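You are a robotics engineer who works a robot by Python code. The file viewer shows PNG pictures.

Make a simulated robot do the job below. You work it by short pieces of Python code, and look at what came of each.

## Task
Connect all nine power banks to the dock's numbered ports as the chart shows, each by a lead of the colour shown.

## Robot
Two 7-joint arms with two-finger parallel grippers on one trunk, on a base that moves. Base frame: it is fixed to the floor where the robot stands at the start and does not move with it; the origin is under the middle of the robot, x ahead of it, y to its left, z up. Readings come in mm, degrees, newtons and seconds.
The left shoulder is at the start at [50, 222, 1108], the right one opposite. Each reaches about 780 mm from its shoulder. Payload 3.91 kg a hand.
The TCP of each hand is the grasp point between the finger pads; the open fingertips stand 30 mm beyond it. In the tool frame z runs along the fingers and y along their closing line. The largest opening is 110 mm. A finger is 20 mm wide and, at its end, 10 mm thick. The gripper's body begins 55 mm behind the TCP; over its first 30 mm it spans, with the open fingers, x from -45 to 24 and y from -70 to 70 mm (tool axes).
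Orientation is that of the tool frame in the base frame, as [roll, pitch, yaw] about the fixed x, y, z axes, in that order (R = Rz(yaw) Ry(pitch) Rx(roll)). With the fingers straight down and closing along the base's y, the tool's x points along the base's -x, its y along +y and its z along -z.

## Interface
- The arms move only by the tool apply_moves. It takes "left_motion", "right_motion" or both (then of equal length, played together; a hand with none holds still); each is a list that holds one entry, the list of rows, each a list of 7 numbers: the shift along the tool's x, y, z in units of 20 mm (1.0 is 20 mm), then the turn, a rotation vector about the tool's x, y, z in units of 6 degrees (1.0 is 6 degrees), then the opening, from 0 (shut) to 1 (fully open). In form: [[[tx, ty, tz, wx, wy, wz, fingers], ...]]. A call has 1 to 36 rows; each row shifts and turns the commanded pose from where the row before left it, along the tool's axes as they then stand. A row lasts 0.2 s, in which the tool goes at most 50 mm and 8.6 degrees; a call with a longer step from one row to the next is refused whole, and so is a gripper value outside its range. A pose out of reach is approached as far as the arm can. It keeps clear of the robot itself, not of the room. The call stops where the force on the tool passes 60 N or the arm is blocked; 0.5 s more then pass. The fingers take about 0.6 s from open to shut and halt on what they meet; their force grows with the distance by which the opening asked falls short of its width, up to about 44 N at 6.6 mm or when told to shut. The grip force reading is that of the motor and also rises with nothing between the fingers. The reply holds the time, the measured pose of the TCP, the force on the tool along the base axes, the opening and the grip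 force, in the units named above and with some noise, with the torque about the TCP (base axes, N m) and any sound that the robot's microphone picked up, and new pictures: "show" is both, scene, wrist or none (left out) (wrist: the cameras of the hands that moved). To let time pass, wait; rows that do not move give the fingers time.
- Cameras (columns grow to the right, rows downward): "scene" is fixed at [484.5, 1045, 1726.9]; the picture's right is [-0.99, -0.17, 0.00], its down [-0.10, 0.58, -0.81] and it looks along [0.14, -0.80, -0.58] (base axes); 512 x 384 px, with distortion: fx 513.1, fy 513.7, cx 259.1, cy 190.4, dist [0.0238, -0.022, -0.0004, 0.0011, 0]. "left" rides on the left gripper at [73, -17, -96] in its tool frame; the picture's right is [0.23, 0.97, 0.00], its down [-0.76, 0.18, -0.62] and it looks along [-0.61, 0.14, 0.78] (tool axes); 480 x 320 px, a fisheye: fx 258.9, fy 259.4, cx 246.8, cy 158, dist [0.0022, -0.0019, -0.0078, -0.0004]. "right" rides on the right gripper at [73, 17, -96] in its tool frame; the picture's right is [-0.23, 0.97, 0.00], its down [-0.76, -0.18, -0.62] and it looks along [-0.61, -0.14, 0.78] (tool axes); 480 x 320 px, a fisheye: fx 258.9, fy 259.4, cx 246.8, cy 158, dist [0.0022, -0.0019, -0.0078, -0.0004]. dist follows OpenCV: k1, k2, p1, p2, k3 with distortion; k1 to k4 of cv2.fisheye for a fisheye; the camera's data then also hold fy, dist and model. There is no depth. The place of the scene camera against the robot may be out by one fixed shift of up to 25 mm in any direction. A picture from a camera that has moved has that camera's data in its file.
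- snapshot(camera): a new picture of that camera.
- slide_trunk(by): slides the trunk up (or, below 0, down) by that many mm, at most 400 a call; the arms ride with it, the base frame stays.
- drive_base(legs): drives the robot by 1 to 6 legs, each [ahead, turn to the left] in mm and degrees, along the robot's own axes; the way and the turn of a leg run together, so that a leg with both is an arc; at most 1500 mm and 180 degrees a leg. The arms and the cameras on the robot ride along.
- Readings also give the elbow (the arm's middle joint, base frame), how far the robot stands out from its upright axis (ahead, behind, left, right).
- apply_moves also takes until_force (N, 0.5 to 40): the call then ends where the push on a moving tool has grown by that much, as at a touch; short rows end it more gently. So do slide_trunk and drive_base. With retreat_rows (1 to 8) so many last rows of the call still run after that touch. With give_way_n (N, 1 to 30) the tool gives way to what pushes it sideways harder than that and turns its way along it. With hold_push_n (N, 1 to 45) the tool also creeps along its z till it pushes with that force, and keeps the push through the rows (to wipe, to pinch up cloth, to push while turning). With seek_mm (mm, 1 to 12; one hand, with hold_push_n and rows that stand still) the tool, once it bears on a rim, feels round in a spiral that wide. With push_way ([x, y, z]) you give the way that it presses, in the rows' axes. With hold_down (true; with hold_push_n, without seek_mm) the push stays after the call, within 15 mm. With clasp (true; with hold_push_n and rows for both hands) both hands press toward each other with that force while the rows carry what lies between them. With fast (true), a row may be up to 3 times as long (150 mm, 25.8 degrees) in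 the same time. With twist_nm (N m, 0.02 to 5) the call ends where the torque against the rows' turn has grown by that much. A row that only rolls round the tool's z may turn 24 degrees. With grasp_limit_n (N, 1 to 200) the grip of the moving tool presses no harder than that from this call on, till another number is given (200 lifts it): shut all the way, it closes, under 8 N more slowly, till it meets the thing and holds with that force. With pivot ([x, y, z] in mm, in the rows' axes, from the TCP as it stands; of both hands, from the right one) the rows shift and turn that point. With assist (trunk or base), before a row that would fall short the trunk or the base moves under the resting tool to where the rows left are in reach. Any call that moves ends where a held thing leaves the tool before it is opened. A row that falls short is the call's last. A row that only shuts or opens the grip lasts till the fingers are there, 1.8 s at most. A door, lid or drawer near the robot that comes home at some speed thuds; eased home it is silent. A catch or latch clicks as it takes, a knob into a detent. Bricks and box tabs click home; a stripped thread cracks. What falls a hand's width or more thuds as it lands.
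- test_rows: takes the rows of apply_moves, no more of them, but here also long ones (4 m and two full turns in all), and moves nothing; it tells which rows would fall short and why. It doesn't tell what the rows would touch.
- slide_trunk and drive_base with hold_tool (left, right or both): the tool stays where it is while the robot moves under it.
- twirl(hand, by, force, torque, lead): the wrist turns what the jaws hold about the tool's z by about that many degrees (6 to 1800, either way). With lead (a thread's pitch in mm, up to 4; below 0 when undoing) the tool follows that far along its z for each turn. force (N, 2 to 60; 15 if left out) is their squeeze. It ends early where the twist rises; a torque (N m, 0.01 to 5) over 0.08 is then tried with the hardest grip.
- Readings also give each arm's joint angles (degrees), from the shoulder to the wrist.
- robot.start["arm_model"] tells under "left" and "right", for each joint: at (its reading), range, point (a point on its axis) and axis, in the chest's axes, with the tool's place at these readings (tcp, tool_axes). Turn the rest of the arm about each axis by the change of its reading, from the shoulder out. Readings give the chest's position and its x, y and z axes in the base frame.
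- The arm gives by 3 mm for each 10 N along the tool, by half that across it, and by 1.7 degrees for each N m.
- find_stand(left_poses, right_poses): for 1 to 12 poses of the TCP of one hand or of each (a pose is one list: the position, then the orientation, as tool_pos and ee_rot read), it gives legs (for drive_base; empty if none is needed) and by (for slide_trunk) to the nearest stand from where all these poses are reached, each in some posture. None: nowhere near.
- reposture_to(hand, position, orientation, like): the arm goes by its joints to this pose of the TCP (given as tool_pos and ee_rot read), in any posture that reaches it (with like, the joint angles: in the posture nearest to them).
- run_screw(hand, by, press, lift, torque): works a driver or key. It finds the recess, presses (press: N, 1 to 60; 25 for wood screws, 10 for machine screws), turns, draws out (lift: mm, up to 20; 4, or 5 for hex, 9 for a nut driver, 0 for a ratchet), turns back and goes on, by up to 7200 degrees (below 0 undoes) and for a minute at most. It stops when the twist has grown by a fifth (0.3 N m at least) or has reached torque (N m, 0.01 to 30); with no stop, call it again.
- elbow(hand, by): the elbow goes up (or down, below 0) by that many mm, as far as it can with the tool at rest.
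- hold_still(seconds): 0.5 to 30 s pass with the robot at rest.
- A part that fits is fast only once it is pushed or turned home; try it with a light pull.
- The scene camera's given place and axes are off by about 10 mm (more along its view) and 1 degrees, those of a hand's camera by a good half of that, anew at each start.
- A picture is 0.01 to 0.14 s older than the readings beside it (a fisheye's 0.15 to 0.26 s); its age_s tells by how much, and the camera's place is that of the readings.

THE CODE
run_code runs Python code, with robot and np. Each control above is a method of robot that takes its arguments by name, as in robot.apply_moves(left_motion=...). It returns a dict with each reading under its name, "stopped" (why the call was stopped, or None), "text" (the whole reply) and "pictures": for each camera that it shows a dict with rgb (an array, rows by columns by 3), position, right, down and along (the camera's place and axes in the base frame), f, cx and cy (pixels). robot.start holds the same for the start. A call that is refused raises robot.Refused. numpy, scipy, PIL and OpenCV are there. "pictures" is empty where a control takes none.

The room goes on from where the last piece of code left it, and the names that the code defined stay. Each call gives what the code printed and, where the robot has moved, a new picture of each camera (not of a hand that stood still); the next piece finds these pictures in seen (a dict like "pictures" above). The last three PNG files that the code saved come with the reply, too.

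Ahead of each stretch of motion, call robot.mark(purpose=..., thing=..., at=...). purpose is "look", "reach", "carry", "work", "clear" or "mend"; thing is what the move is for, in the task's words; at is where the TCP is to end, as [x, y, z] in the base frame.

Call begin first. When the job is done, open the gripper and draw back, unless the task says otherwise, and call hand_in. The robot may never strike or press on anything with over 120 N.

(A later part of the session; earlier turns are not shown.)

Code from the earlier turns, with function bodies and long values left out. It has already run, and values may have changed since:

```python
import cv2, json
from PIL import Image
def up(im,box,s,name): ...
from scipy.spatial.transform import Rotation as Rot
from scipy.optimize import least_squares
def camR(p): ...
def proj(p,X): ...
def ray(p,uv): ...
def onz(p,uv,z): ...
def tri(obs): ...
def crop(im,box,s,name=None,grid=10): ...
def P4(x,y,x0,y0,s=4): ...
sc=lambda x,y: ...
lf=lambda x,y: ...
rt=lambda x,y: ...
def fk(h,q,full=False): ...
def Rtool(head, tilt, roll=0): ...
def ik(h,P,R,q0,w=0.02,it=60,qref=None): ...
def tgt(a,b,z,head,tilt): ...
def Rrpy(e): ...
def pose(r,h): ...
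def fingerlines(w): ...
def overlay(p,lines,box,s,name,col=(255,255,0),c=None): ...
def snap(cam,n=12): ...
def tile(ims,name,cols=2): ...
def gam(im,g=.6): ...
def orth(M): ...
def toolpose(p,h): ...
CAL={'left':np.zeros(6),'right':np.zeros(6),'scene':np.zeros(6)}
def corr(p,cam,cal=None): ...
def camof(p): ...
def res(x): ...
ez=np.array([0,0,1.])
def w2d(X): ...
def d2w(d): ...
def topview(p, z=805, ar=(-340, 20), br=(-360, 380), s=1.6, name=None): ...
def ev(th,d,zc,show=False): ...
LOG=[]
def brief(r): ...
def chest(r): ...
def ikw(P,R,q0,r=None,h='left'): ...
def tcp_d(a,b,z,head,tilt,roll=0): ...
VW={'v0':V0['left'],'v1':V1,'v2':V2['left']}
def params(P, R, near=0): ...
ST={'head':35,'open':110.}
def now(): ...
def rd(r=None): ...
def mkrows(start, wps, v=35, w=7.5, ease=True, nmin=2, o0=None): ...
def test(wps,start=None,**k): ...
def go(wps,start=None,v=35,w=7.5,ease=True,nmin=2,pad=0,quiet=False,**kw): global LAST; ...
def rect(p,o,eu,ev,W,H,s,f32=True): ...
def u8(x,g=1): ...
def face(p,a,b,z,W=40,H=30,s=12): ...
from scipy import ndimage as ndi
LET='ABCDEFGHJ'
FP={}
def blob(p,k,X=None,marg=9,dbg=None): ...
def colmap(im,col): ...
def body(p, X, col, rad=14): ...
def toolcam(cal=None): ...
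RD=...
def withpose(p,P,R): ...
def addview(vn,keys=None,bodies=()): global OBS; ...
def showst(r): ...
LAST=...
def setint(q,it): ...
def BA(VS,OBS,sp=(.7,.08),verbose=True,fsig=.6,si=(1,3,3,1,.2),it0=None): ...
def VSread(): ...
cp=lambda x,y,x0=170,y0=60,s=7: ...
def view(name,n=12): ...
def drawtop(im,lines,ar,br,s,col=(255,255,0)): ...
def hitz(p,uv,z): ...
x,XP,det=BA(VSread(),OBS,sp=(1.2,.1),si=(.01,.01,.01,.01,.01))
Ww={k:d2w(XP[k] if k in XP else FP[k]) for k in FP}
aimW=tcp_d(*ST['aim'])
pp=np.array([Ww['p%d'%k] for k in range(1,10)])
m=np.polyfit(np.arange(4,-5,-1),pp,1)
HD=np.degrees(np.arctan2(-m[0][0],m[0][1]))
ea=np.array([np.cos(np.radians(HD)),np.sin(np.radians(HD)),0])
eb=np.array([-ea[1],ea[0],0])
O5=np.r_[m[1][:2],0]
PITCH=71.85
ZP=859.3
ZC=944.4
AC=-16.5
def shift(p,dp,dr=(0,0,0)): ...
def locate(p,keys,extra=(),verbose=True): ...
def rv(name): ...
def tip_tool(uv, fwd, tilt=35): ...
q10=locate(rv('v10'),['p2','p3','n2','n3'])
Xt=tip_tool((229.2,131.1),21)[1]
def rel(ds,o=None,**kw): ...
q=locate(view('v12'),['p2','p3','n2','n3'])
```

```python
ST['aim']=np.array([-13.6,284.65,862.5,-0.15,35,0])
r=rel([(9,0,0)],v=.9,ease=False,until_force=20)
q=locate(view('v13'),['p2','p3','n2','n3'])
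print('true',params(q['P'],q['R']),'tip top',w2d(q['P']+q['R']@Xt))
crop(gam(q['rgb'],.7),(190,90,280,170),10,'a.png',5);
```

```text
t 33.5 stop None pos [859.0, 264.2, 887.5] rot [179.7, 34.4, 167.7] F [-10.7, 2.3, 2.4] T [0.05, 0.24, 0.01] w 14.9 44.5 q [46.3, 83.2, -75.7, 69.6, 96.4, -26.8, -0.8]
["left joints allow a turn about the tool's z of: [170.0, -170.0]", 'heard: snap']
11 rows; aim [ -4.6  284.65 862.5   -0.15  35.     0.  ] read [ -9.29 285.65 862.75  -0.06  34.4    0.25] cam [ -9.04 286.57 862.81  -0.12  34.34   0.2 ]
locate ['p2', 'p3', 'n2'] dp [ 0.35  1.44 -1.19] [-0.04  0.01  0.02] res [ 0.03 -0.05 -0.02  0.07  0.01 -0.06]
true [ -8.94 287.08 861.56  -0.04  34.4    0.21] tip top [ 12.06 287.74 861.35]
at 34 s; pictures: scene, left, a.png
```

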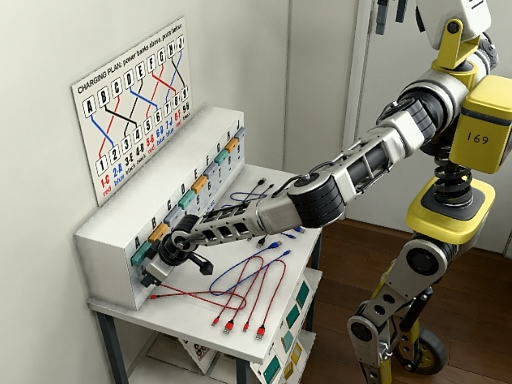

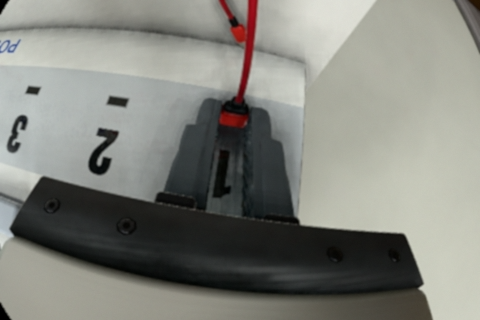

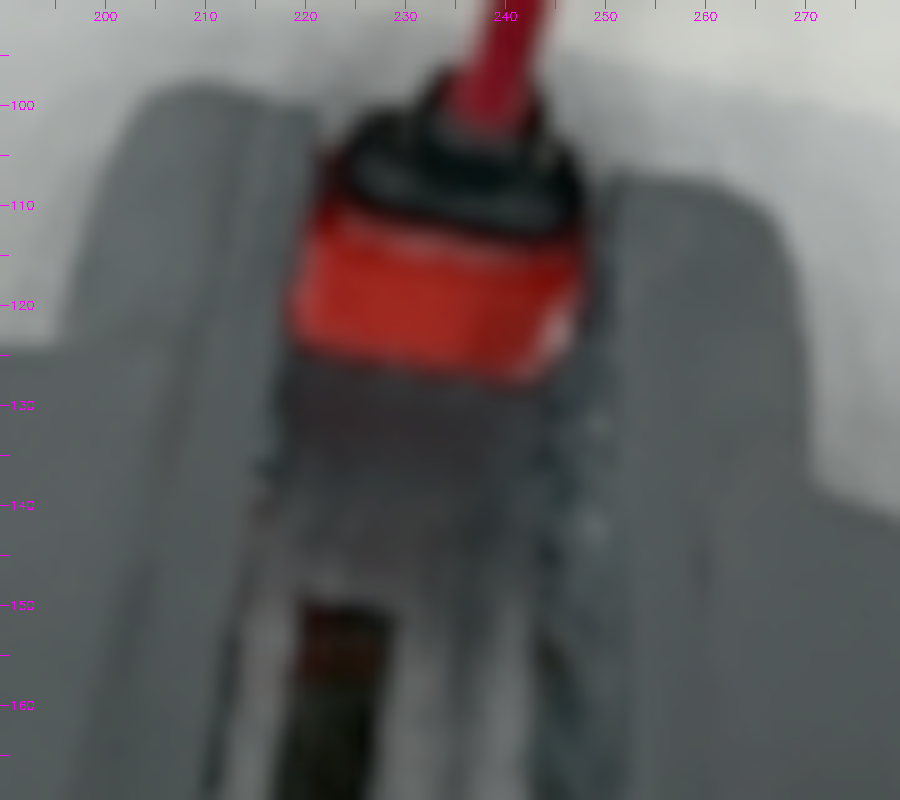

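```python
r=rel([(-5.8,0.8,0)],v=2,ease=False,pad=2)
q=locate(view('v14'),['p2','p3','n2','n3'])
print('true',params(q['P'],q['R']),'tip top',w2d(q['P']+q['R']@Xt))
def tv(name='t.png',n=8):
    p=corr(snap('scene',n),'scene'); topview(p,802,name=name); return p
ps=tv('a.png')
```

```text
t 34.6 stop None pos [858.7, 264.2, 887.1] rot [179.7, 35.1, 167.7] F [-1.4, 2.0, 1.4] T [0.05, -0.02, 0.05] w 14.9 44.0 q [45.8, 83.6, -75.9, 70.4, 96.0, -25.4, 0.0]
["left joints allow a turn about the tool's z of: [170.0, -170.0]"]
5 rows; aim [-10.4  285.45 862.5   -0.15  35.     0.  ] read [ -9.29 285.59 862.56  -0.06  35.1    0.25] cam [-10.2  287.02 863.14  -0.04  35.04   0.27]
locate ['p2', 'p3', 'n2'] dp [ 0.89  1.41 -1.28] [-0.03  0.01  0.03] res [ 0.02 -0.06  0.    0.08 -0.02 -0.02]
true [ -8.39 286.99 861.28  -0.03  35.1    0.21] tip top [ 12.61 287.65 861.32]
at 35 s; pictures: scene, a.png
```

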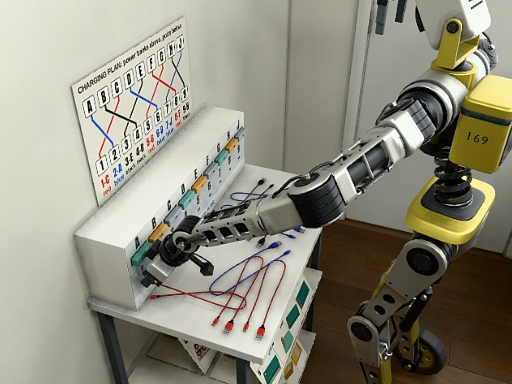

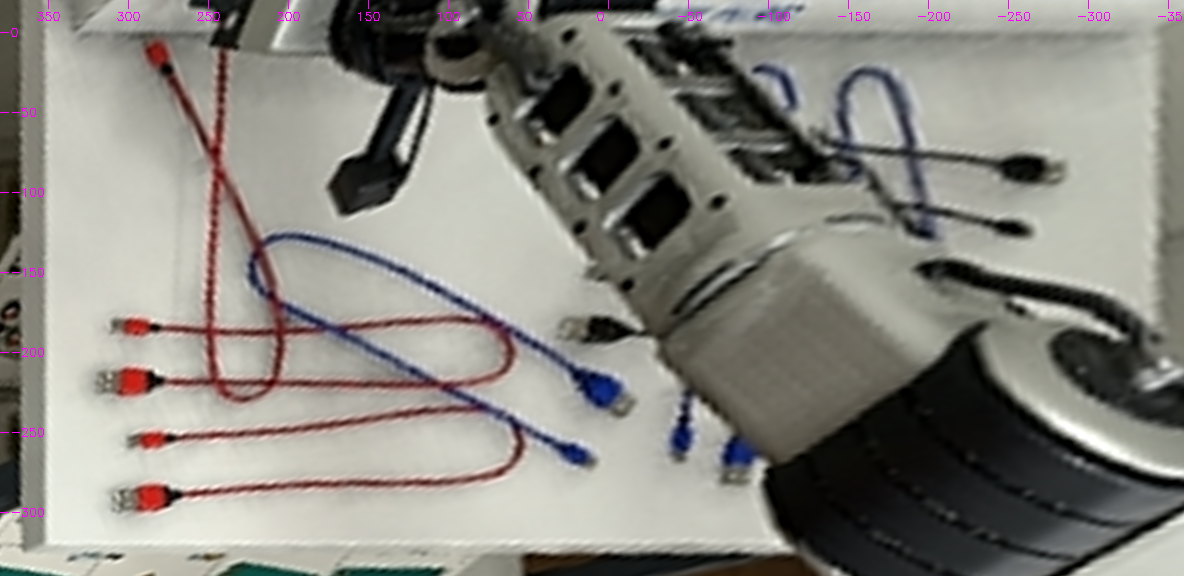

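```python
r=rel([(-2.6,0.4,0)],v=1.5,ease=False,pad=2)
q=locate(view('v15'),['p2','p3','n2','n3'])
print('true',params(q['P'],q['R']),'tip top',w2d(q['P']+q['R']@Xt))
pr=corr(snap('right',10),'right'); ps=corr(snap('scene',10),'scene')
crop(pr['rgb'],(340,0,480,130),7,'a.png'); crop(ps['rgb'],(130,230,290,350),7,'b.png'); crop(q['rgb'],(170,0,310,130),7,'c.png');
```

```text
t 35.5 stop None pos [858.7, 264.2, 886.5] rot [179.8, 35.7, 167.8] F [6.0, 1.2, 0.1] T [0.04, -0.15, 0.07] w 14.9 44.3 q [45.5, 84.0, -76.0, 70.9, 96.1, -24.3, 0.2]
["left joints allow a turn about the tool's z of: [170.0, -170.0]"]
4 rows; aim [-13.   285.85 862.5   -0.15  35.     0.  ] read [ -9.03 285.56 862.14  -0.01  35.7    0.16] cam [ -9.52 287.58 862.76  -0.04  35.64   0.11]
locate ['p2', 'p3', 'n2'] dp [ 0.53  1.46 -0.99] [-0.04  0.01  0.02] res [ 0.02 -0.06 -0.01  0.08  0.02 -0.04]
true [ -8.5  287.01 861.14   0.01  35.7    0.12] tip top [ 12.5  287.68 861.41]
at 36 s; pictures: scene, a.png, b.png, c.png
```

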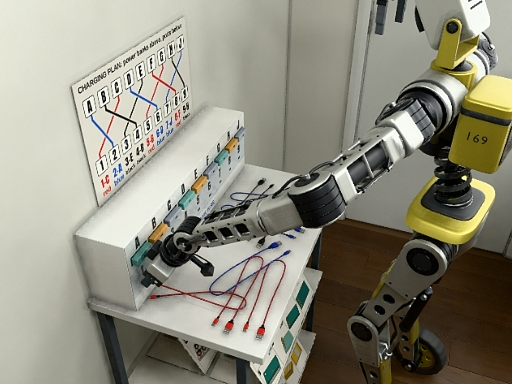

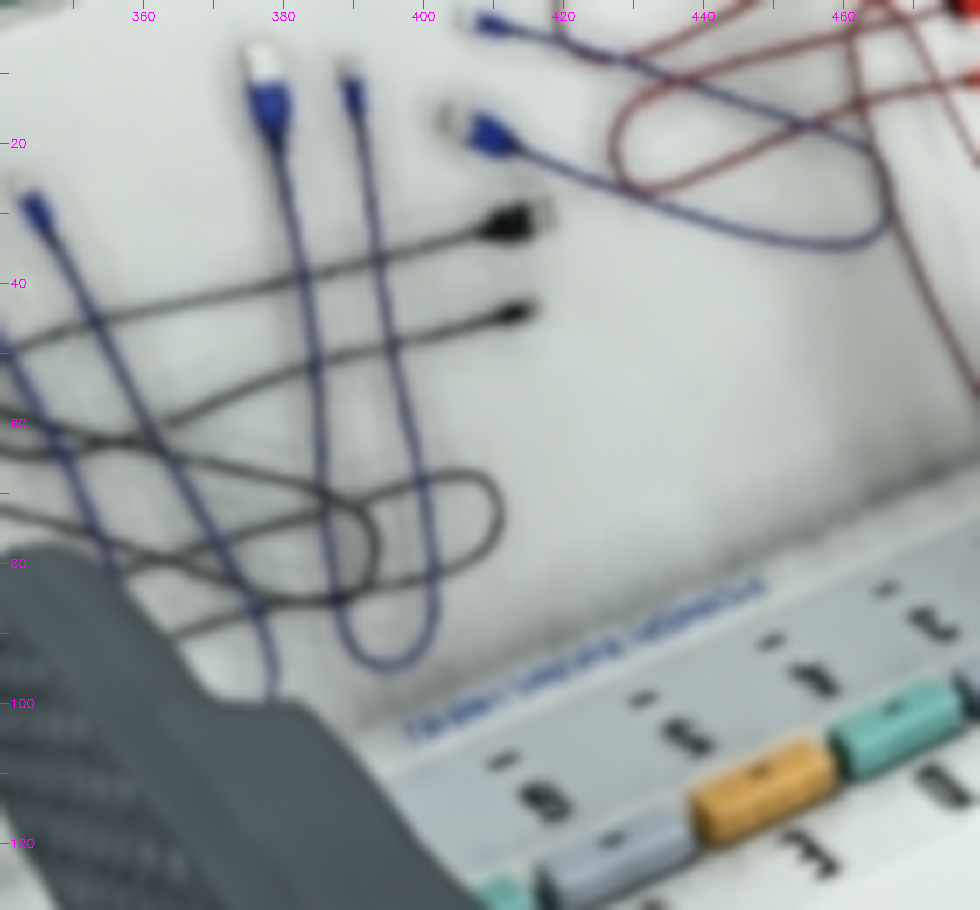

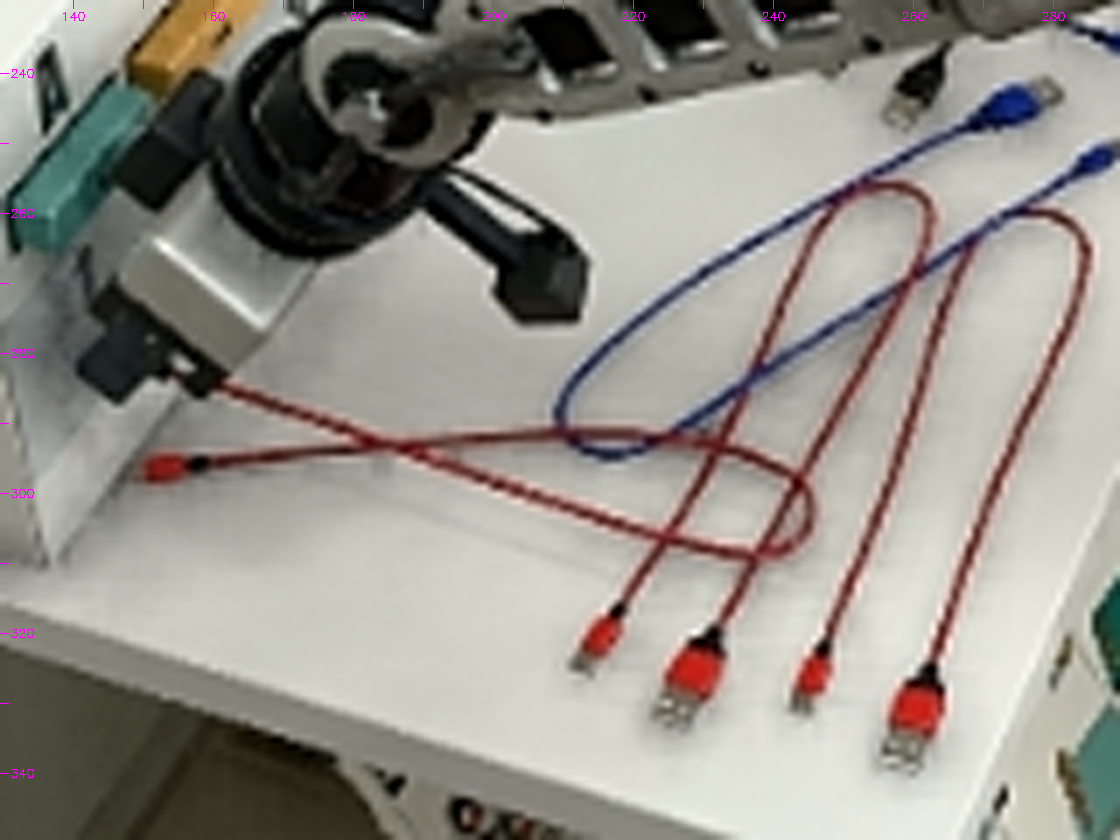

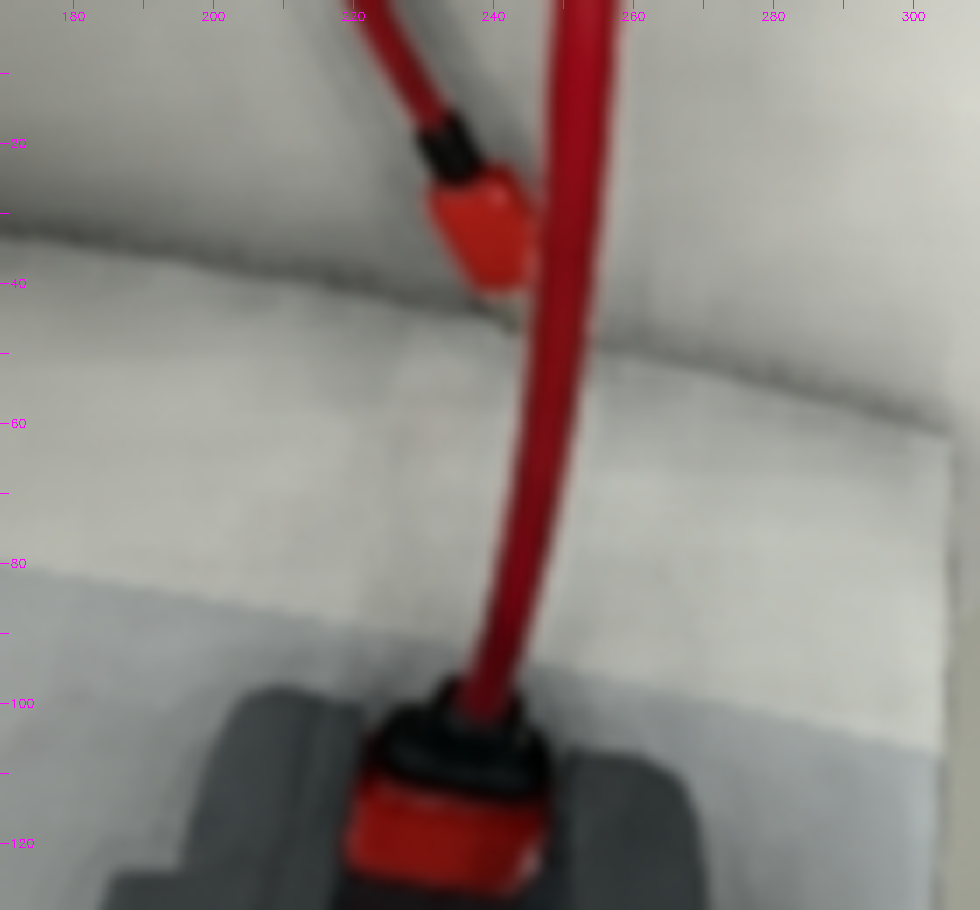

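```python
ZT=799.8
def fv(h): return np.array([np.cos(np.radians(h)),np.sin(np.radians(h)),0])
def lv(h): return fv(h+90)
def dv(d): return d[0]*ea+d[1]*eb+d[2]*ez
def aligned(p,X,h,W=44,H=70,s=8):
    # picture up = plug's heading, picture right = plug's right
    return rect(p,d2w(X),-dv(lv(h)),-dv(fv(h)),W,H,s)
DIM={'A':dict(ws=11.8,zs=6.1,za=3.9,tail=37,wt=5.5,fw=21.),'C':dict(ws=8.2,zs=3.9,za=2.6,tail=25,wt=4.5,fw=12.)}
def findplug(p,tip,h,kind='A',name=None,zt=None,rng=7):
    D=DIM[kind]; zt=ZT if zt is None else zt; tip=np.r_[tip[:2],zt+D['zs']]; s=8
    def pair(prof,u,w,c0,r):
        g=np.gradient(ndi.gaussian_filter1d(prof,2)); best=[]
        for ww in np.arange(w-1,w+1.01,.25):
            cs=np.arange(c0-r,c0+r,.05); sc_=np.interp(cs+ww/2,u,g)-np.interp(cs-ww/2,u,g); i=sc_.argmax(); best.append((sc_[i],cs[i],ww))
        return max(best)[1:]
    for it in range(3):
        im,U,Vv,_=aligned(p,tip,h,44,110,s); g=np.log(im.min(2).clip(1)+40); u=U[0];v=Vv[:,0]
        r=rng if it==0 else 2
        prof=g[:,np.abs(u)<D['ws']*.35].mean(1); gg=-np.gradient(ndi.gaussian_filter1d(prof,3))
        cand=[i for i in range(1,len(v)-1) if abs(v[i])<r and gg[i]>gg[i-1] and gg[i]>=gg[i+1] and gg[i]>.25*gg[np.abs(v)<r].max()]
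        v0=v[cand[0]] if cand else 0
        c,w=pair(g[(v>v0+1)&(v<v0+(6 if kind=='A' else 3.5))].mean(0),u,D['ws'],0,r*.7)
        tip=tip-fv(h)*v0-lv(h)*c
        im2,U,Vv,_=aligned(p,np.r_[tip[:2],zt+D['za']],h,44,110,s); g2=np.log(im2.min(2).clip(1)+40)
        c2,w2=pair(g2[(v>D['tail']+5)&(v<D['tail']+9)].mean(0),u,3.6,0,4 if it==0 else 2)
        h=h+np.degrees(np.arctan2(c2,D['tail']+7))
    im,U,Vv,_=aligned(p,tip-fv(h)*20,h,50,70,s); im=u8(im,.8).copy(); cx=25*s; y0=15*s
    cv2.line(im,(cx,0),(cx,im.shape[0]),(0,255,0),1); cv2.rectangle(im,(int(cx-D['ws']/2*s),y0),(int(cx+D['ws']/2*s),y0+(12 if kind=='A' else 6)*s),(255,255,0),1)
    if name: Image.fromarray(im).save(name)
    return tip,h,w,im
o=[]
for vn in('v5','v7','v9'):
    t_,h_,w_,im=findplug(rv(vn),np.array([-118,251]),92); print(vn,t_,h_,w_); o.append(im)
print(FP['Ablue3'])
def hoverA(c,h,up=26,back=9): 
    g=np.r_[c[:2],ZT+5.9]-1.6*fv(h); return (*(g-back*fv(h)+[0,0,up]),h,35,0,30)
hv=hoverA(FP['Ablue3'],-130)
a0=ST['aim']
wps=[(a0[0]+2-22,a0[1],a0[2]+32,0,35,0,28),(-110,235,925,-30,35,0,30),(-195,90,900,-100,35,0,30),hv]
t=test(wps,start=a0)
if 'every row' in t['text']:
    robot.mark(purpose='clear',thing='red lead in port 1',at=tcp_d(*wps[0][:6])[0].round().tolist())
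    r=rel([(2.5,0,0)],o=28,nmin=2,ease=False,quiet=True)
    robot.mark(purpose='reach',thing='blue lead, large plug',at=tcp_d(*hv[:6])[0].round().tolist())
    r=go(wps,start=ST['aim'],pad=1)
    p=view('h2'); tipA,hA,w_,im=findplug(p,FP['Ablue3']+19*fv(-130),-130); print(tipA,hA,w_)
    tile(o+[im],'a.png',4); ps=tv('b.png')
```

```text
v5 [-118.32  250.16  805.9 ] 95.3174562264998 11.3
v7 [-118.83  250.52  805.9 ] 95.25253653954125 11.3
v9 [-118.9   251.15  805.9 ] 95.25288869040014 11.3
[-223.96    7.68  804.63]
21 rows every row is in reach
t 41.2 stop None pos [631.1, 49.5, 855.0] rot [-179.6, 35.1, 38.2] F [-0.4, 0.4, -0.2] T [0.01, -0.02, 0.01] w 29.9 0.0 q [59.3, 73.3, -92.0, 90.7, 118.1, -67.3, -111.9]
["left joints allow a turn about the tool's z of: [60.0, -290.0]"]
22 rows; aim [-217.15   15.8   831.7  -130.     35.      0.  ] read [-215.39   14.81  830.46 -129.96   35.1    -0.33] cam [-218.32   15.5   832.13 -129.94   34.98   -0.31]
[-231.56   -6.38  805.9 ] -124.47899539661378 12.55
at 41 s; pictures: scene, left, a.png, b.png
```

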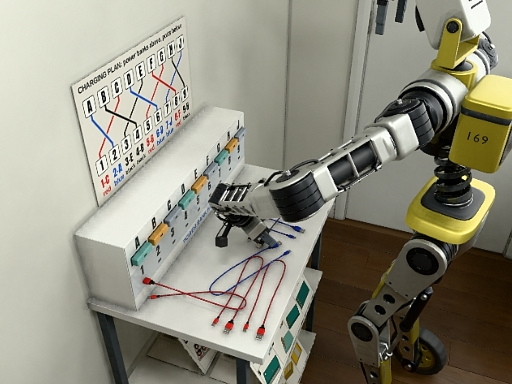

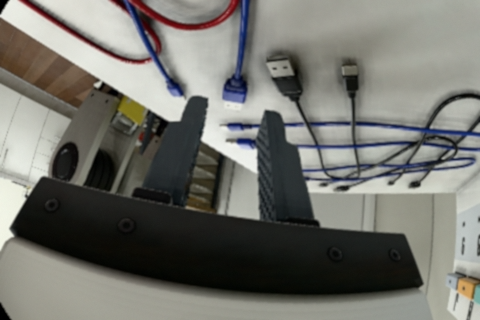

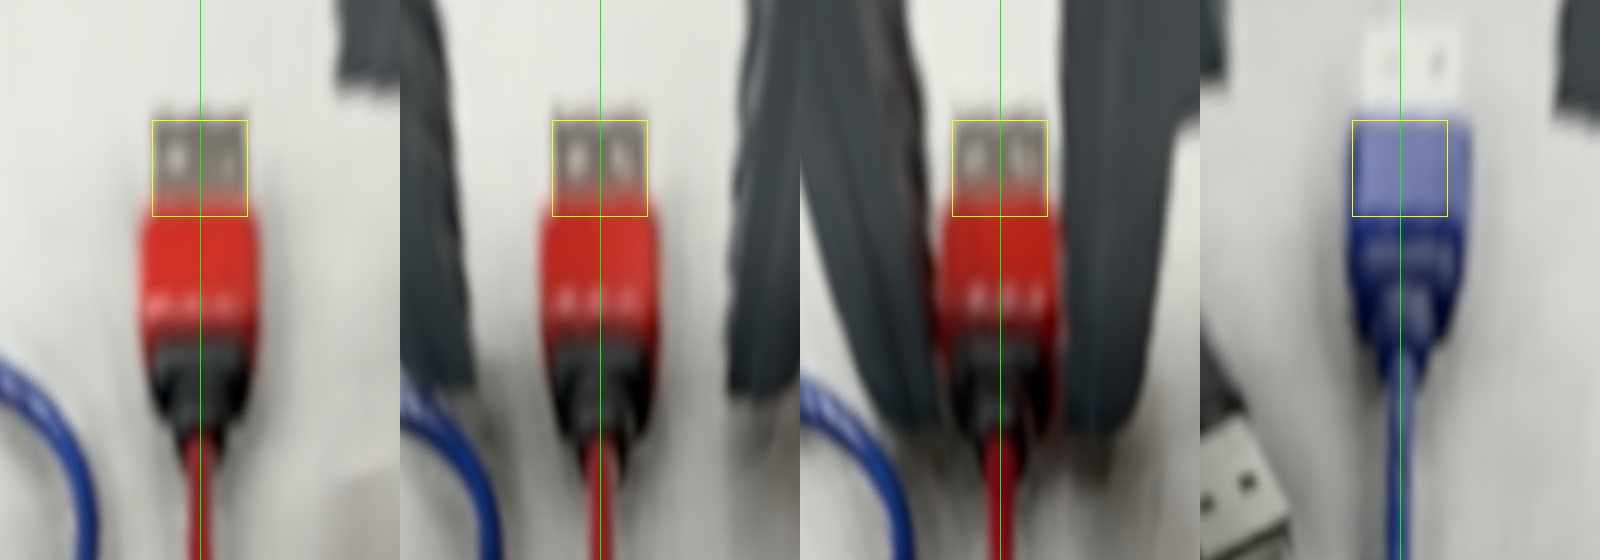

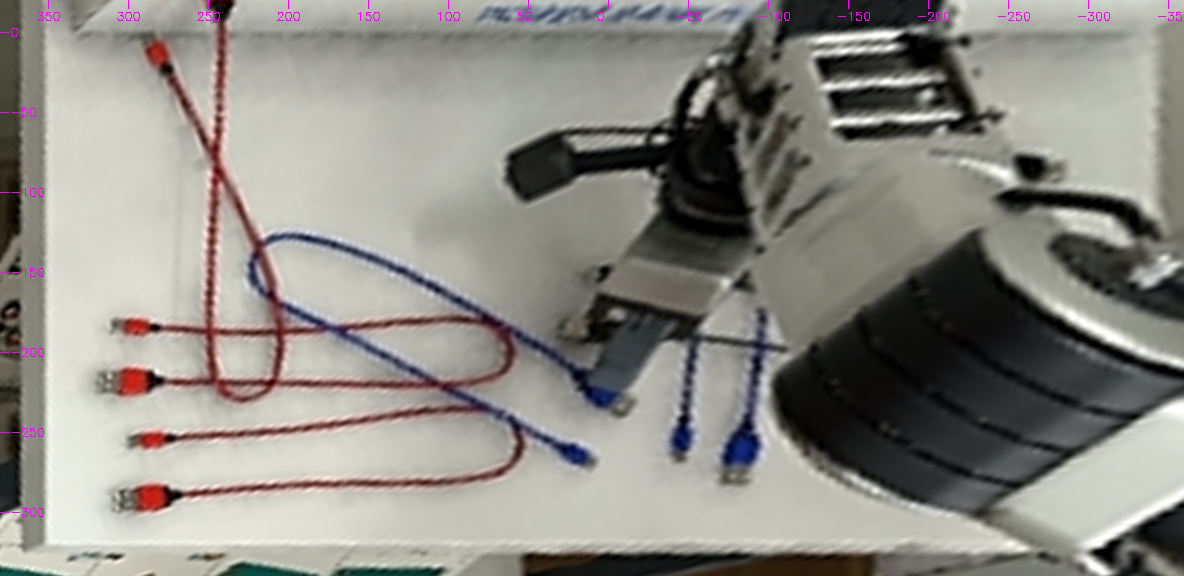

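```python
DIM={'A':dict(wb=15.2,zb=7.6,za=3.9,tail=26,ls=12,lb=15.5),'C':dict(wb=9.8,zb=5.2,za=2.6,tail=21,ls=6.5,lb=14)}
def fmap(im,col):
    if col=='red': return -(im[...,0]-im[...,1:].mean(2))/(im.mean(2)+40)
    if col=='blue': return -(im[...,2]-im[...,:2].mean(2))/(im.mean(2)+40)
    return np.minimum(im.mean(2),110)/110
def findplug(p,fr,h,col,kind='A',zt=None,rng=6,fixh=False):
    # fr: middle of the body's front top edge
    D=DIM[kind]; zt=ZT if zt is None else zt; fr=np.r_[fr[:2],zt+D['zb']]; s=8
    def pair(prof,u,w,c0,r):
        g=np.gradient(ndi.gaussian_filter1d(prof,2)); best=[]
        for ww in np.arange(w-1,w+1.01,.25):
            cs=np.arange(c0-r,c0+r,.05); sc_=np.interp(cs+ww/2,u,g)-np.interp(cs-ww/2,u,g); i=sc_.argmax(); best.append((sc_[i],cs[i],ww))
        return max(best)[1:]
    lum=lambda im: np.log(im.min(2).clip(1)+60)
    for it in range(3):
        im,U,Vv,_=aligned(p,fr,h,44,90,s); g=fmap(im,col); u=U[0];v=Vv[:,0]
        r=rng if it==0 else 2
        prof=ndi.gaussian_filter1d(g[:,np.abs(u)<D['wb']*.25].mean(1),2); gg=-np.gradient(prof)*(np.abs(v)<r)
        i=gg.argmax(); hi=prof[max(i-28,0):i].max(); lo=prof[i:i+28].min(); seg=slice(max(i-20,0),i+20)
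        v0=v[seg][np.abs(prof[seg]-(hi+lo)/2).argmin()]
        fr=fr-fv(h)*v0
        im,U,Vv,_=aligned(p,np.r_[fr[:2],zt+D['za']+1],h,44,90,s)
        c,w=pair(lum(im)[(v>2)&(v<9)].mean(0),u,D['wb'],0,r*.7)
        fr=fr-lv(h)*c
        im2,U,Vv,_=aligned(p,np.r_[fr[:2],zt+D['za']],h,44,90,s)
        c2,w2=pair(lum(im2)[(v>D['tail']+6)&(v<D['tail']+11)].mean(0),u,3.6,0,5 if it==0 else 2)
        if not fixh:
            dh=np.degrees(np.arctan2(c2,D['tail']+8.5-5.5)); fr=fr+lv(h)*5.5*np.radians(dh); h=h+dh
    im,U,Vv,_=aligned(p,fr-fv(h)*10,h,56,66,6); im=u8(im,.8).copy(); s=6; cx=28*s; y0=23*s
    cv2.line(im,(cx,0),(cx,im.shape[0]),(0,255,0),1); cv2.rectangle(im,(int(cx-D['wb']/2*s),y0),(int(cx+D['wb']/2*s),int(y0+D['lb']*s)),(255,255,0),1)
    return fr,h,w,im
o=[]
for vn in('v5','v7','v9'):
    t_,h_,w_,im=findplug(rv(vn),np.array([-117,240]),92,'red'); print(vn,t_,h_,w_); o.append(im)
fr,hA,w_,im=findplug(p,FP['Ablue3']+8*fv(-130),-128,'blue'); print(fr,hA,w_)
tile(o+[im],'a.png',4)
crop(p['rgb'],(80,0,270,70),6,'b.png');
```

```text
v5 [-117.06  236.93  807.4 ] 95.25642139603978 14.7
v7 [-117.73  237.03  807.4 ] 95.55210197939263 14.95
v9 [-117.79  237.66  807.4 ] 95.4539922664565 14.2
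[-230.97   -3.09  807.4 ] -126.51854282911296 15.45
at 41 s; pictures: a.png, b.png
```

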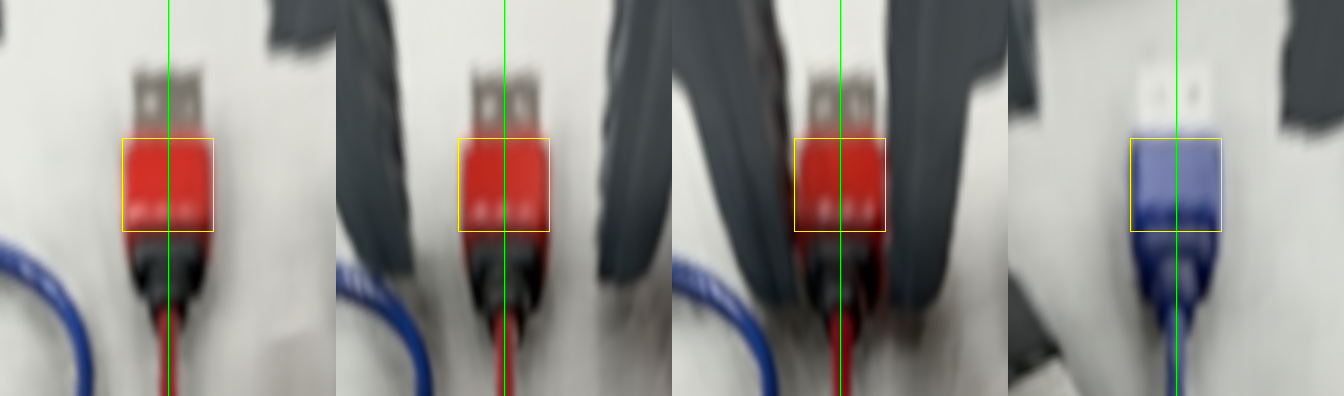

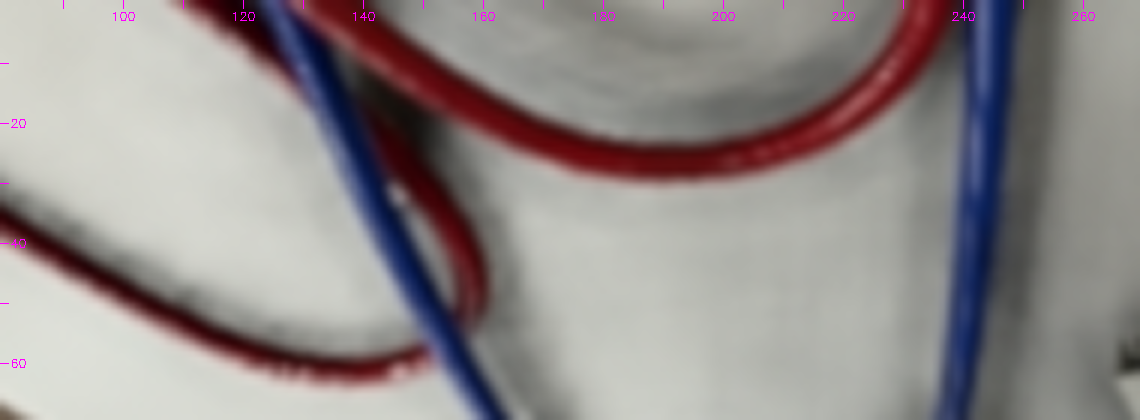

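```python
tile([crop(gam(VW['v5']['rgb'],.8),(350,50,410,95),9,grid=0),crop(gam(VW['v8']['rgb'],.8),(370,82,430,127),9,grid=0),crop(gam(p['rgb'],.8),(100,0,160,45),9,grid=0),crop(gam(p['rgb'],.8),(300,110,480,200),3,grid=0)],'a.png')
crop(gam(p['rgb'],.8),(290,100,480,200),7,'b.png',grid=0);
```

```text
at 41 s; pictures: a.png, b.png
```

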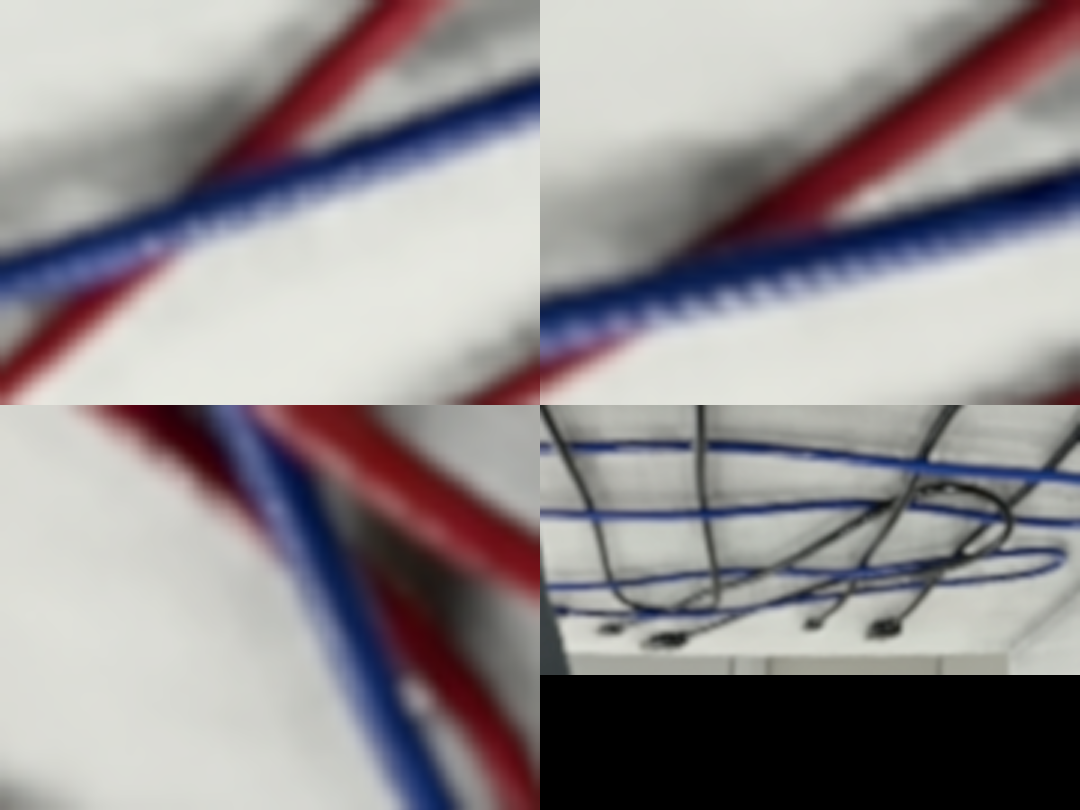

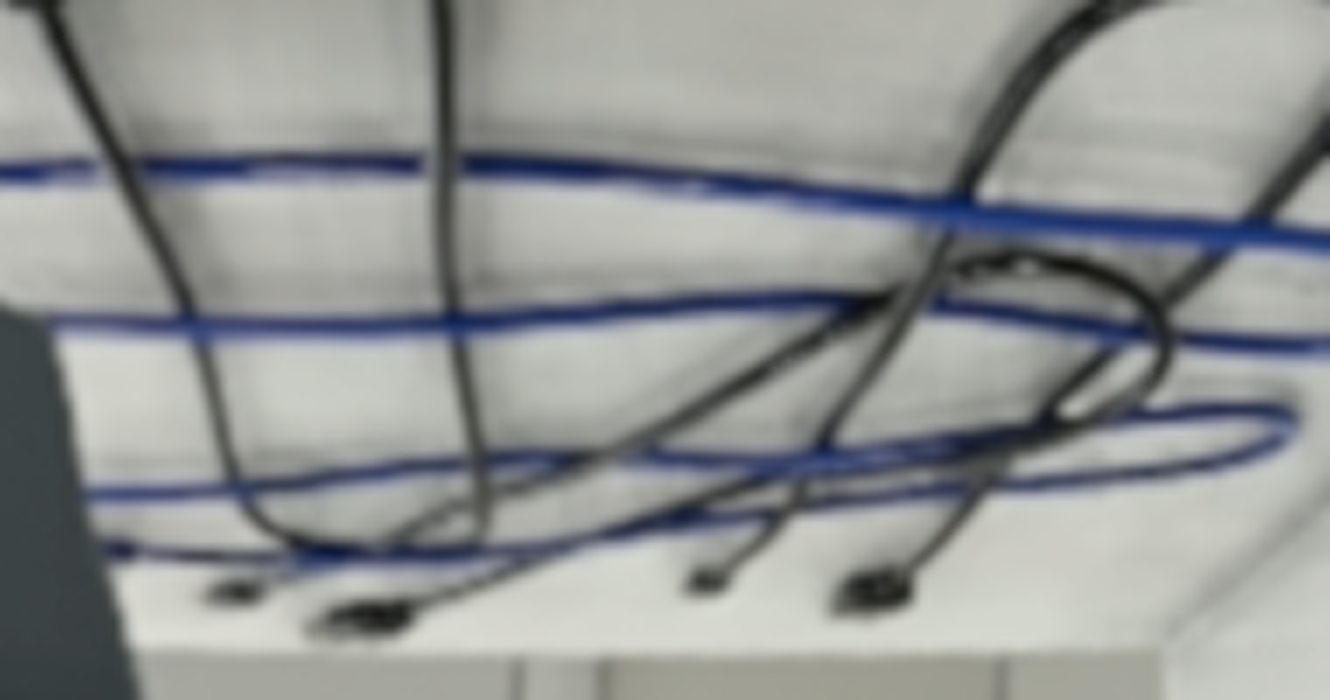

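```python
OFF=np.mean([l[2][0]-l[1][0] for l in LOG],axis=0); print('cam-read',OFF)
def view(name,n=10):
    p=snap('left',n); VW[name]=p; P,R=pose(LAST,'left'); Pc,Rc_=toolpose(p,'left')
    Pm=(P+Pc-OFF)/2; Rm=orth(R+Rc_); RD[name]=(Pm,Rot.from_matrix(Rm).as_euler('xyz',degrees=True))
    return rv(name)
def est(p): return params(p['P'],p['R'],ST['head'])
def path(Q,quiet=False,**kw):
    # Q: explicit poses (a,b,z,head,tilt,roll,opening), from the present aim
    global LAST
    Q=np.array([np.r_[ST['aim'],ST['open']]]+[list(x) for x in Q],float); rows=[]
    for i in range(len(Q)-1):
        P0,R0=tcp_d(*Q[i,:6]);P1,R1=tcp_d(*Q[i+1,:6])
        rows.append([float(x) for x in (*(R0.T@(P1-P0)/20),*(np.degrees(Rot.from_matrix(R0.T@R1).as_rotvec())/6),np.clip(Q[i+1,6]/110,0,1))])
    r=robot.apply_moves(left_motion=[rows],show='wrist',**kw); LAST=r
    ST['head']=Q[-1,3];ST['open']=Q[-1,6];ST['aim']=Q[-1,:6].copy(); ST['Q']=Q
    P,R=toolpose(r['pictures']['left'],'left'); LOG.append((r['time'],pose(r,'left'),(P,R),r['left_joint angles']))
    if not quiet: short(r)
    return r
def short(r):
    F=np.array(r['left_force']); ex=[l for l in r['text'].split('\n') if l.startswith(('heard','stopped')) or 'seek' in l or 'short' in l]
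    print('t',r['time'],'read',rd(r),'F',np.array([F@ea,F@eb,F[2]]),'w',r['left_grip_width'],r['left_grip_force'],'q',np.round(r['left_joint angles']).astype(int),[e[:90] for e in ex])
brief=short
def descend(p,g,h,tilt=35,o=26,roll=0,zc=None):
    # g: where the fingertips' middle is to go, in the frame of view p
    e=est(p); d=ST['aim']-e; d[2]=0; d[3:]=0
    zc=ZT+.4+9.6*np.sin(np.radians(tilt)) if zc is None else zc
    end=np.r_[g[0],g[1],zc,h,tilt,roll]+d; a0=ST['aim']; H=a0[2]-zc-3.5; n=max(2,int(np.ceil(H/4.8))); Q=[]
    for i in range(1,n+1):
        k=min(1,i/(n*.7)); x=a0+(end-a0)*k; x[2]=a0[2]-H*i/n; Q.append((*x,ST['open']+(o-ST['open'])*k))
    for i in range(1,8): x=end.copy(); x[2]=zc+3.5-1.1*i; Q.append((*x,o))
    r=path(Q,until_force=4.)
    if r['stopped']: ST['aim'][2]=rd()[2]
    return r
p=view('h2'); fr,hA,w_,im=findplug(p,fr,hA,'blue'); print(fr,hA,est(p),ST['aim'])
g=fr-5.8*fv(hA); r=descend(p,g,hA-.5)
p=view('t2'); e=est(p); fr2,h2,w_,im=findplug(p,fr,hA,'blue',zt=e[2]-6.0)
print('est',e,'front ahead',(fr2-e[:3])@fv(e[3]),'left',(fr2-e[:3])@lv(e[3]),'dh',h2-e[3])
tile([im,crop(p['rgb'],(190,80,280,146),6,grid=0)],'a.png')
```

```text
cam-read [-1.05  1.03  1.33]
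[-231.98   -3.35  807.4 ] -126.61732855797457 [-216.23   14.76  830.63 -129.95   35.04   -0.32] [-217.15   15.8   831.7  -130.     35.      0.  ]
t 43.8 read [-228.06    3.51  805.73 -127.26   35.     -0.33] F [-0.4   0.43  1.3 ] w 26.7 0.1 q [  56   72  -93   92  118  -61 -110] ['stopped in row 9 (left hand): the force on the tool changed by as much as was asked; the c']
est [-228.19    3.12  806.3  -127.25   34.99   -0.34] front ahead 4.254950285212514 left 1.7387609646150461 dh 0.9295780079575451
at 44 s; pictures: scene, left, a.png
```

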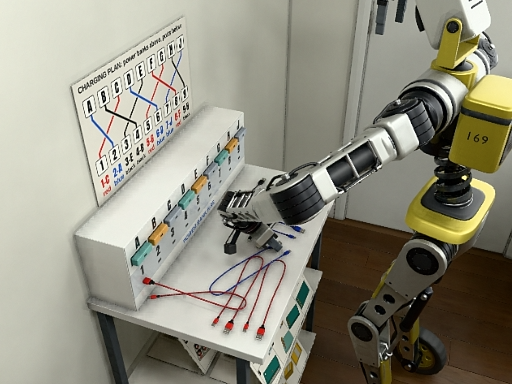

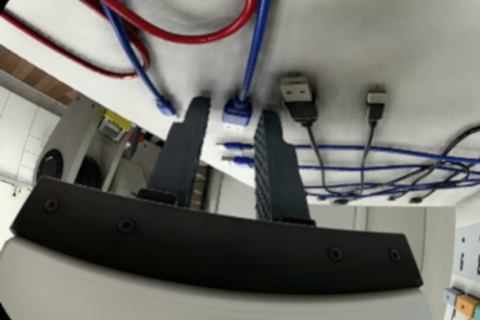

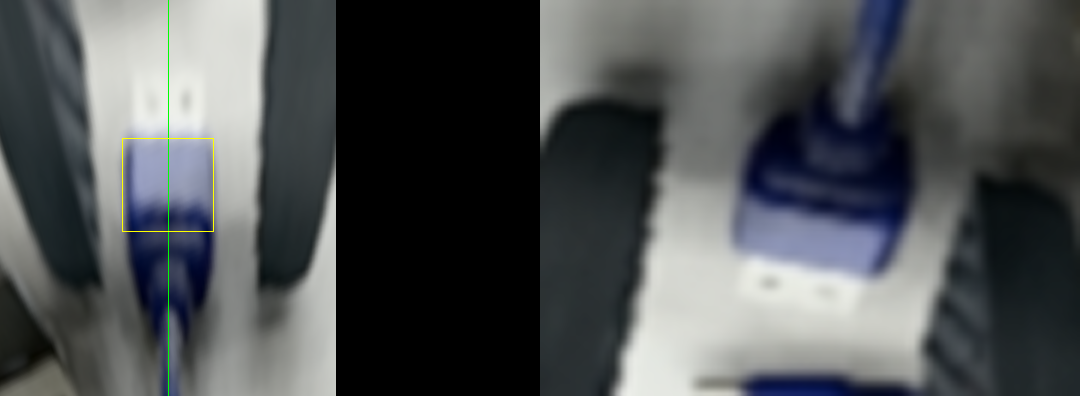

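```python
def grab(df=0,dl=0,dz=.2,dh=0):
    a=ST['aim'].copy(); h=a[3]; a[:3]+=df*fv(h)+dl*lv(h)+[0,0,dz]; a[3]+=dh; o=ST['open']
    Q=[(*a,o)] if abs(df)+abs(dl)>.6 else []
    return path(Q+[(*a,o*.75),(*a,0),(*a,0)])
def handcrop(p,s=6,box=(195,85,275,145)): return crop(gam(p['rgb'],.8),box,s,grid=5)
r=grab(-2.,1.2,.3)
p=view('g2')
tile([handcrop(p),handcrop(rv('v9'))],'a.png')
```

```text
t 44.9 read [-226.78    3.44  805.63 -127.2    35.     -0.25] F [-0.47  0.31 -0.8 ] w 14.8 44.3 q [  56   72  -93   92  118  -62 -110] []
at 45 s; pictures: scene, left, a.png
```

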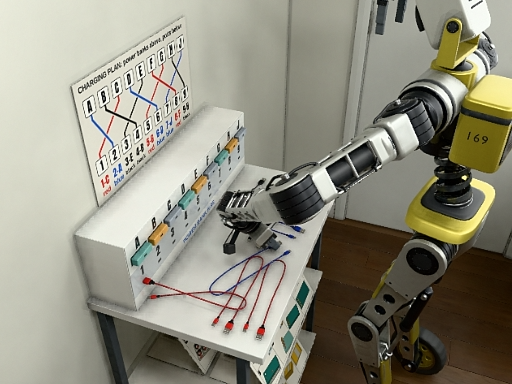

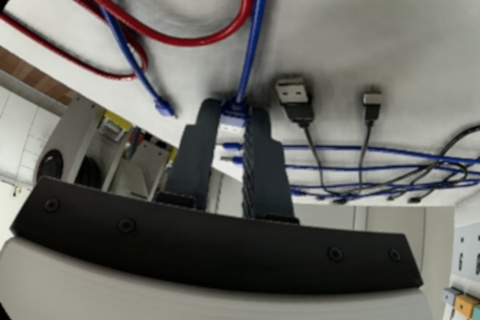

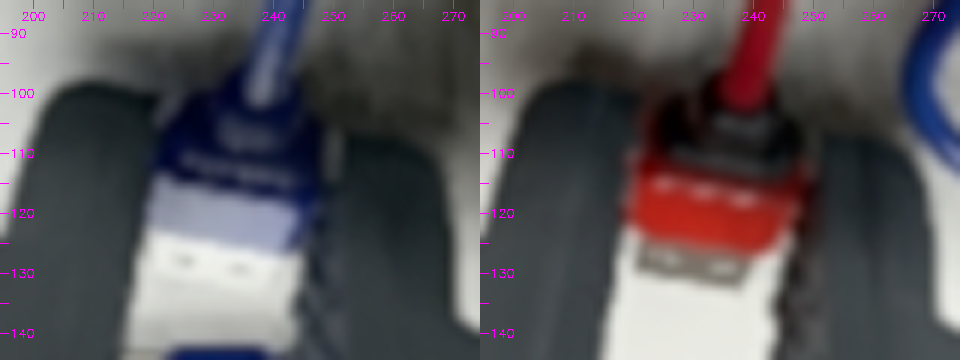

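```python
def tvs(name='b.png',s=1.25):
    p=corr(snap('scene',6),'scene'); topview(p,802,(-345,30),(-360,370),s,name=name); return p
robot.mark(purpose='carry',thing='blue lead, large plug to port 2',at=tcp_d(-9,215.5,862,0,35)[0].round().tolist())
wps=[(-212,25,822,-125,35,0,0),(-175,75,845,-105,35,0,0),(-140,105,875,-70,35,0,0)]
t=test(wps,start=ST['aim'])
if 'every row' in t['text']:
    r=go(wps,start=ST['aim'],v=25,w=6.5,quiet=True); short(r); ps=tvs()
```

```text
10 rows every row is in reach
t 47.8 read [-138.08  104.72  876.47  -69.83   34.8     0.  ] F [-0.04 -0.31 -0.4 ] w 14.8 43.7 q [ 53  92 -86  95 131 -42 -80] []
at 48 s; pictures: scene, left, b.png
```

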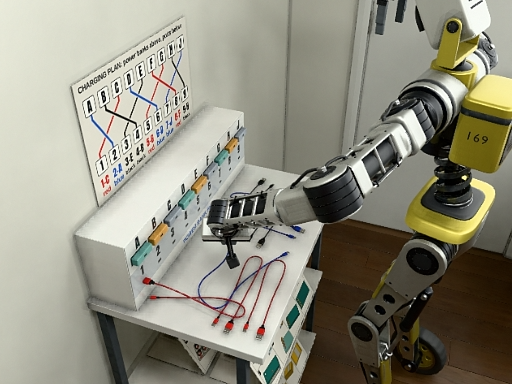

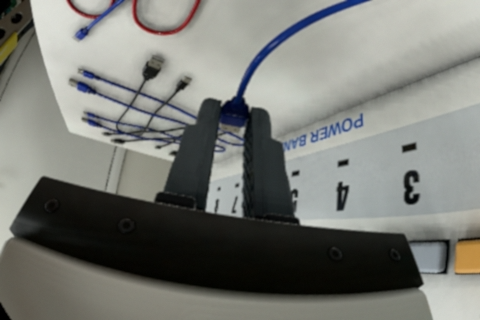

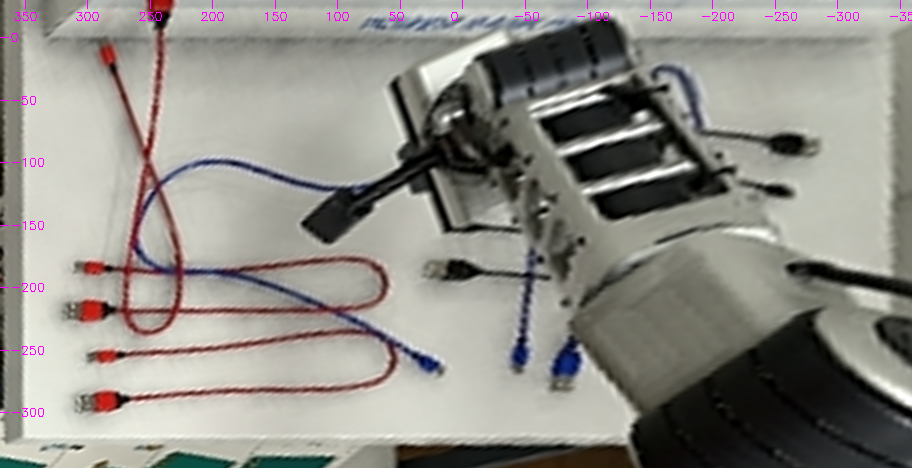

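```python
def bport(k): return (5-k)*PITCH
def keysfor(k): return [c+str(j) for j in range(max(1,k-2),min(9,k+2)+1) for c in 'pn' if j!=k and not(c=='p' and j in DONE)]
DONE={1}
def inhand(p,col):
    # row of the body's front edge on the middle column, and the body's middle column
    g=fmap(p['f32'],col); vs=np.arange(117,134,.1); best=[]
    prof=np.mean([ndi.map_coordinates(g,[vs+du*.165,230.3+du-(vs-125.7)*.2],order=3) for du in np.arange(-5,5.1,1)],axis=0)
    gg=np.gradient(ndi.gaussian_filter1d(prof,4)); return vs[gg.argmax()]
print('ref',inhand(rv('v9'),'red'),inhand(rv('v10'),'red'),inhand(rv('g2'),'blue'))
k=2
wps=[(-95,160,878,-30,35,0,0),(-58,205,867,-4,35,0,0),(-36,bport(k)-1.2,862.5,0,35,0,0)]
t=test(wps,start=ST['aim'])
if 'every row' in t['text']:
    r=go(wps,start=ST['aim'],v=25,w=7,pad=1,quiet=True); short(r)
    q=locate(view('s2'),keysfor(k)); print('true',est(q),'tip top',w2d(q['P']+q['R']@Xt),'edge',inhand(q,'blue'))
    tile([handcrop(q),handcrop(rv('v10'))],'a.png'); ps=tvs()
```

```text
ref 124.99999999999955 124.69999999999956 124.79999999999956
12 rows every row is in reach
t 50.7 read [-34.37 214.26 863.23   0.13  35.     0.08] F [ 0.28 -0.35 -0.9 ] w 14.8 43.6 q [ 46  87 -77  90  64 -27  37] []
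locate ['n1', 'p3', 'n3', 'p4', 'n4'] dp [-0.76  1.7  -1.09] [-0.09  0.02  0.14] res [ 0.33 -0.21 -0.14  0.07 -0.25 -0.11  0.09 -0.06  0.33  0.29]
true [-34.75 215.32 862.82   0.26  35.01  -0.04] tip top [-13.76 216.09 862.83] edge 124.49999999999957
at 51 s; pictures: scene, left, a.png, b.png
```

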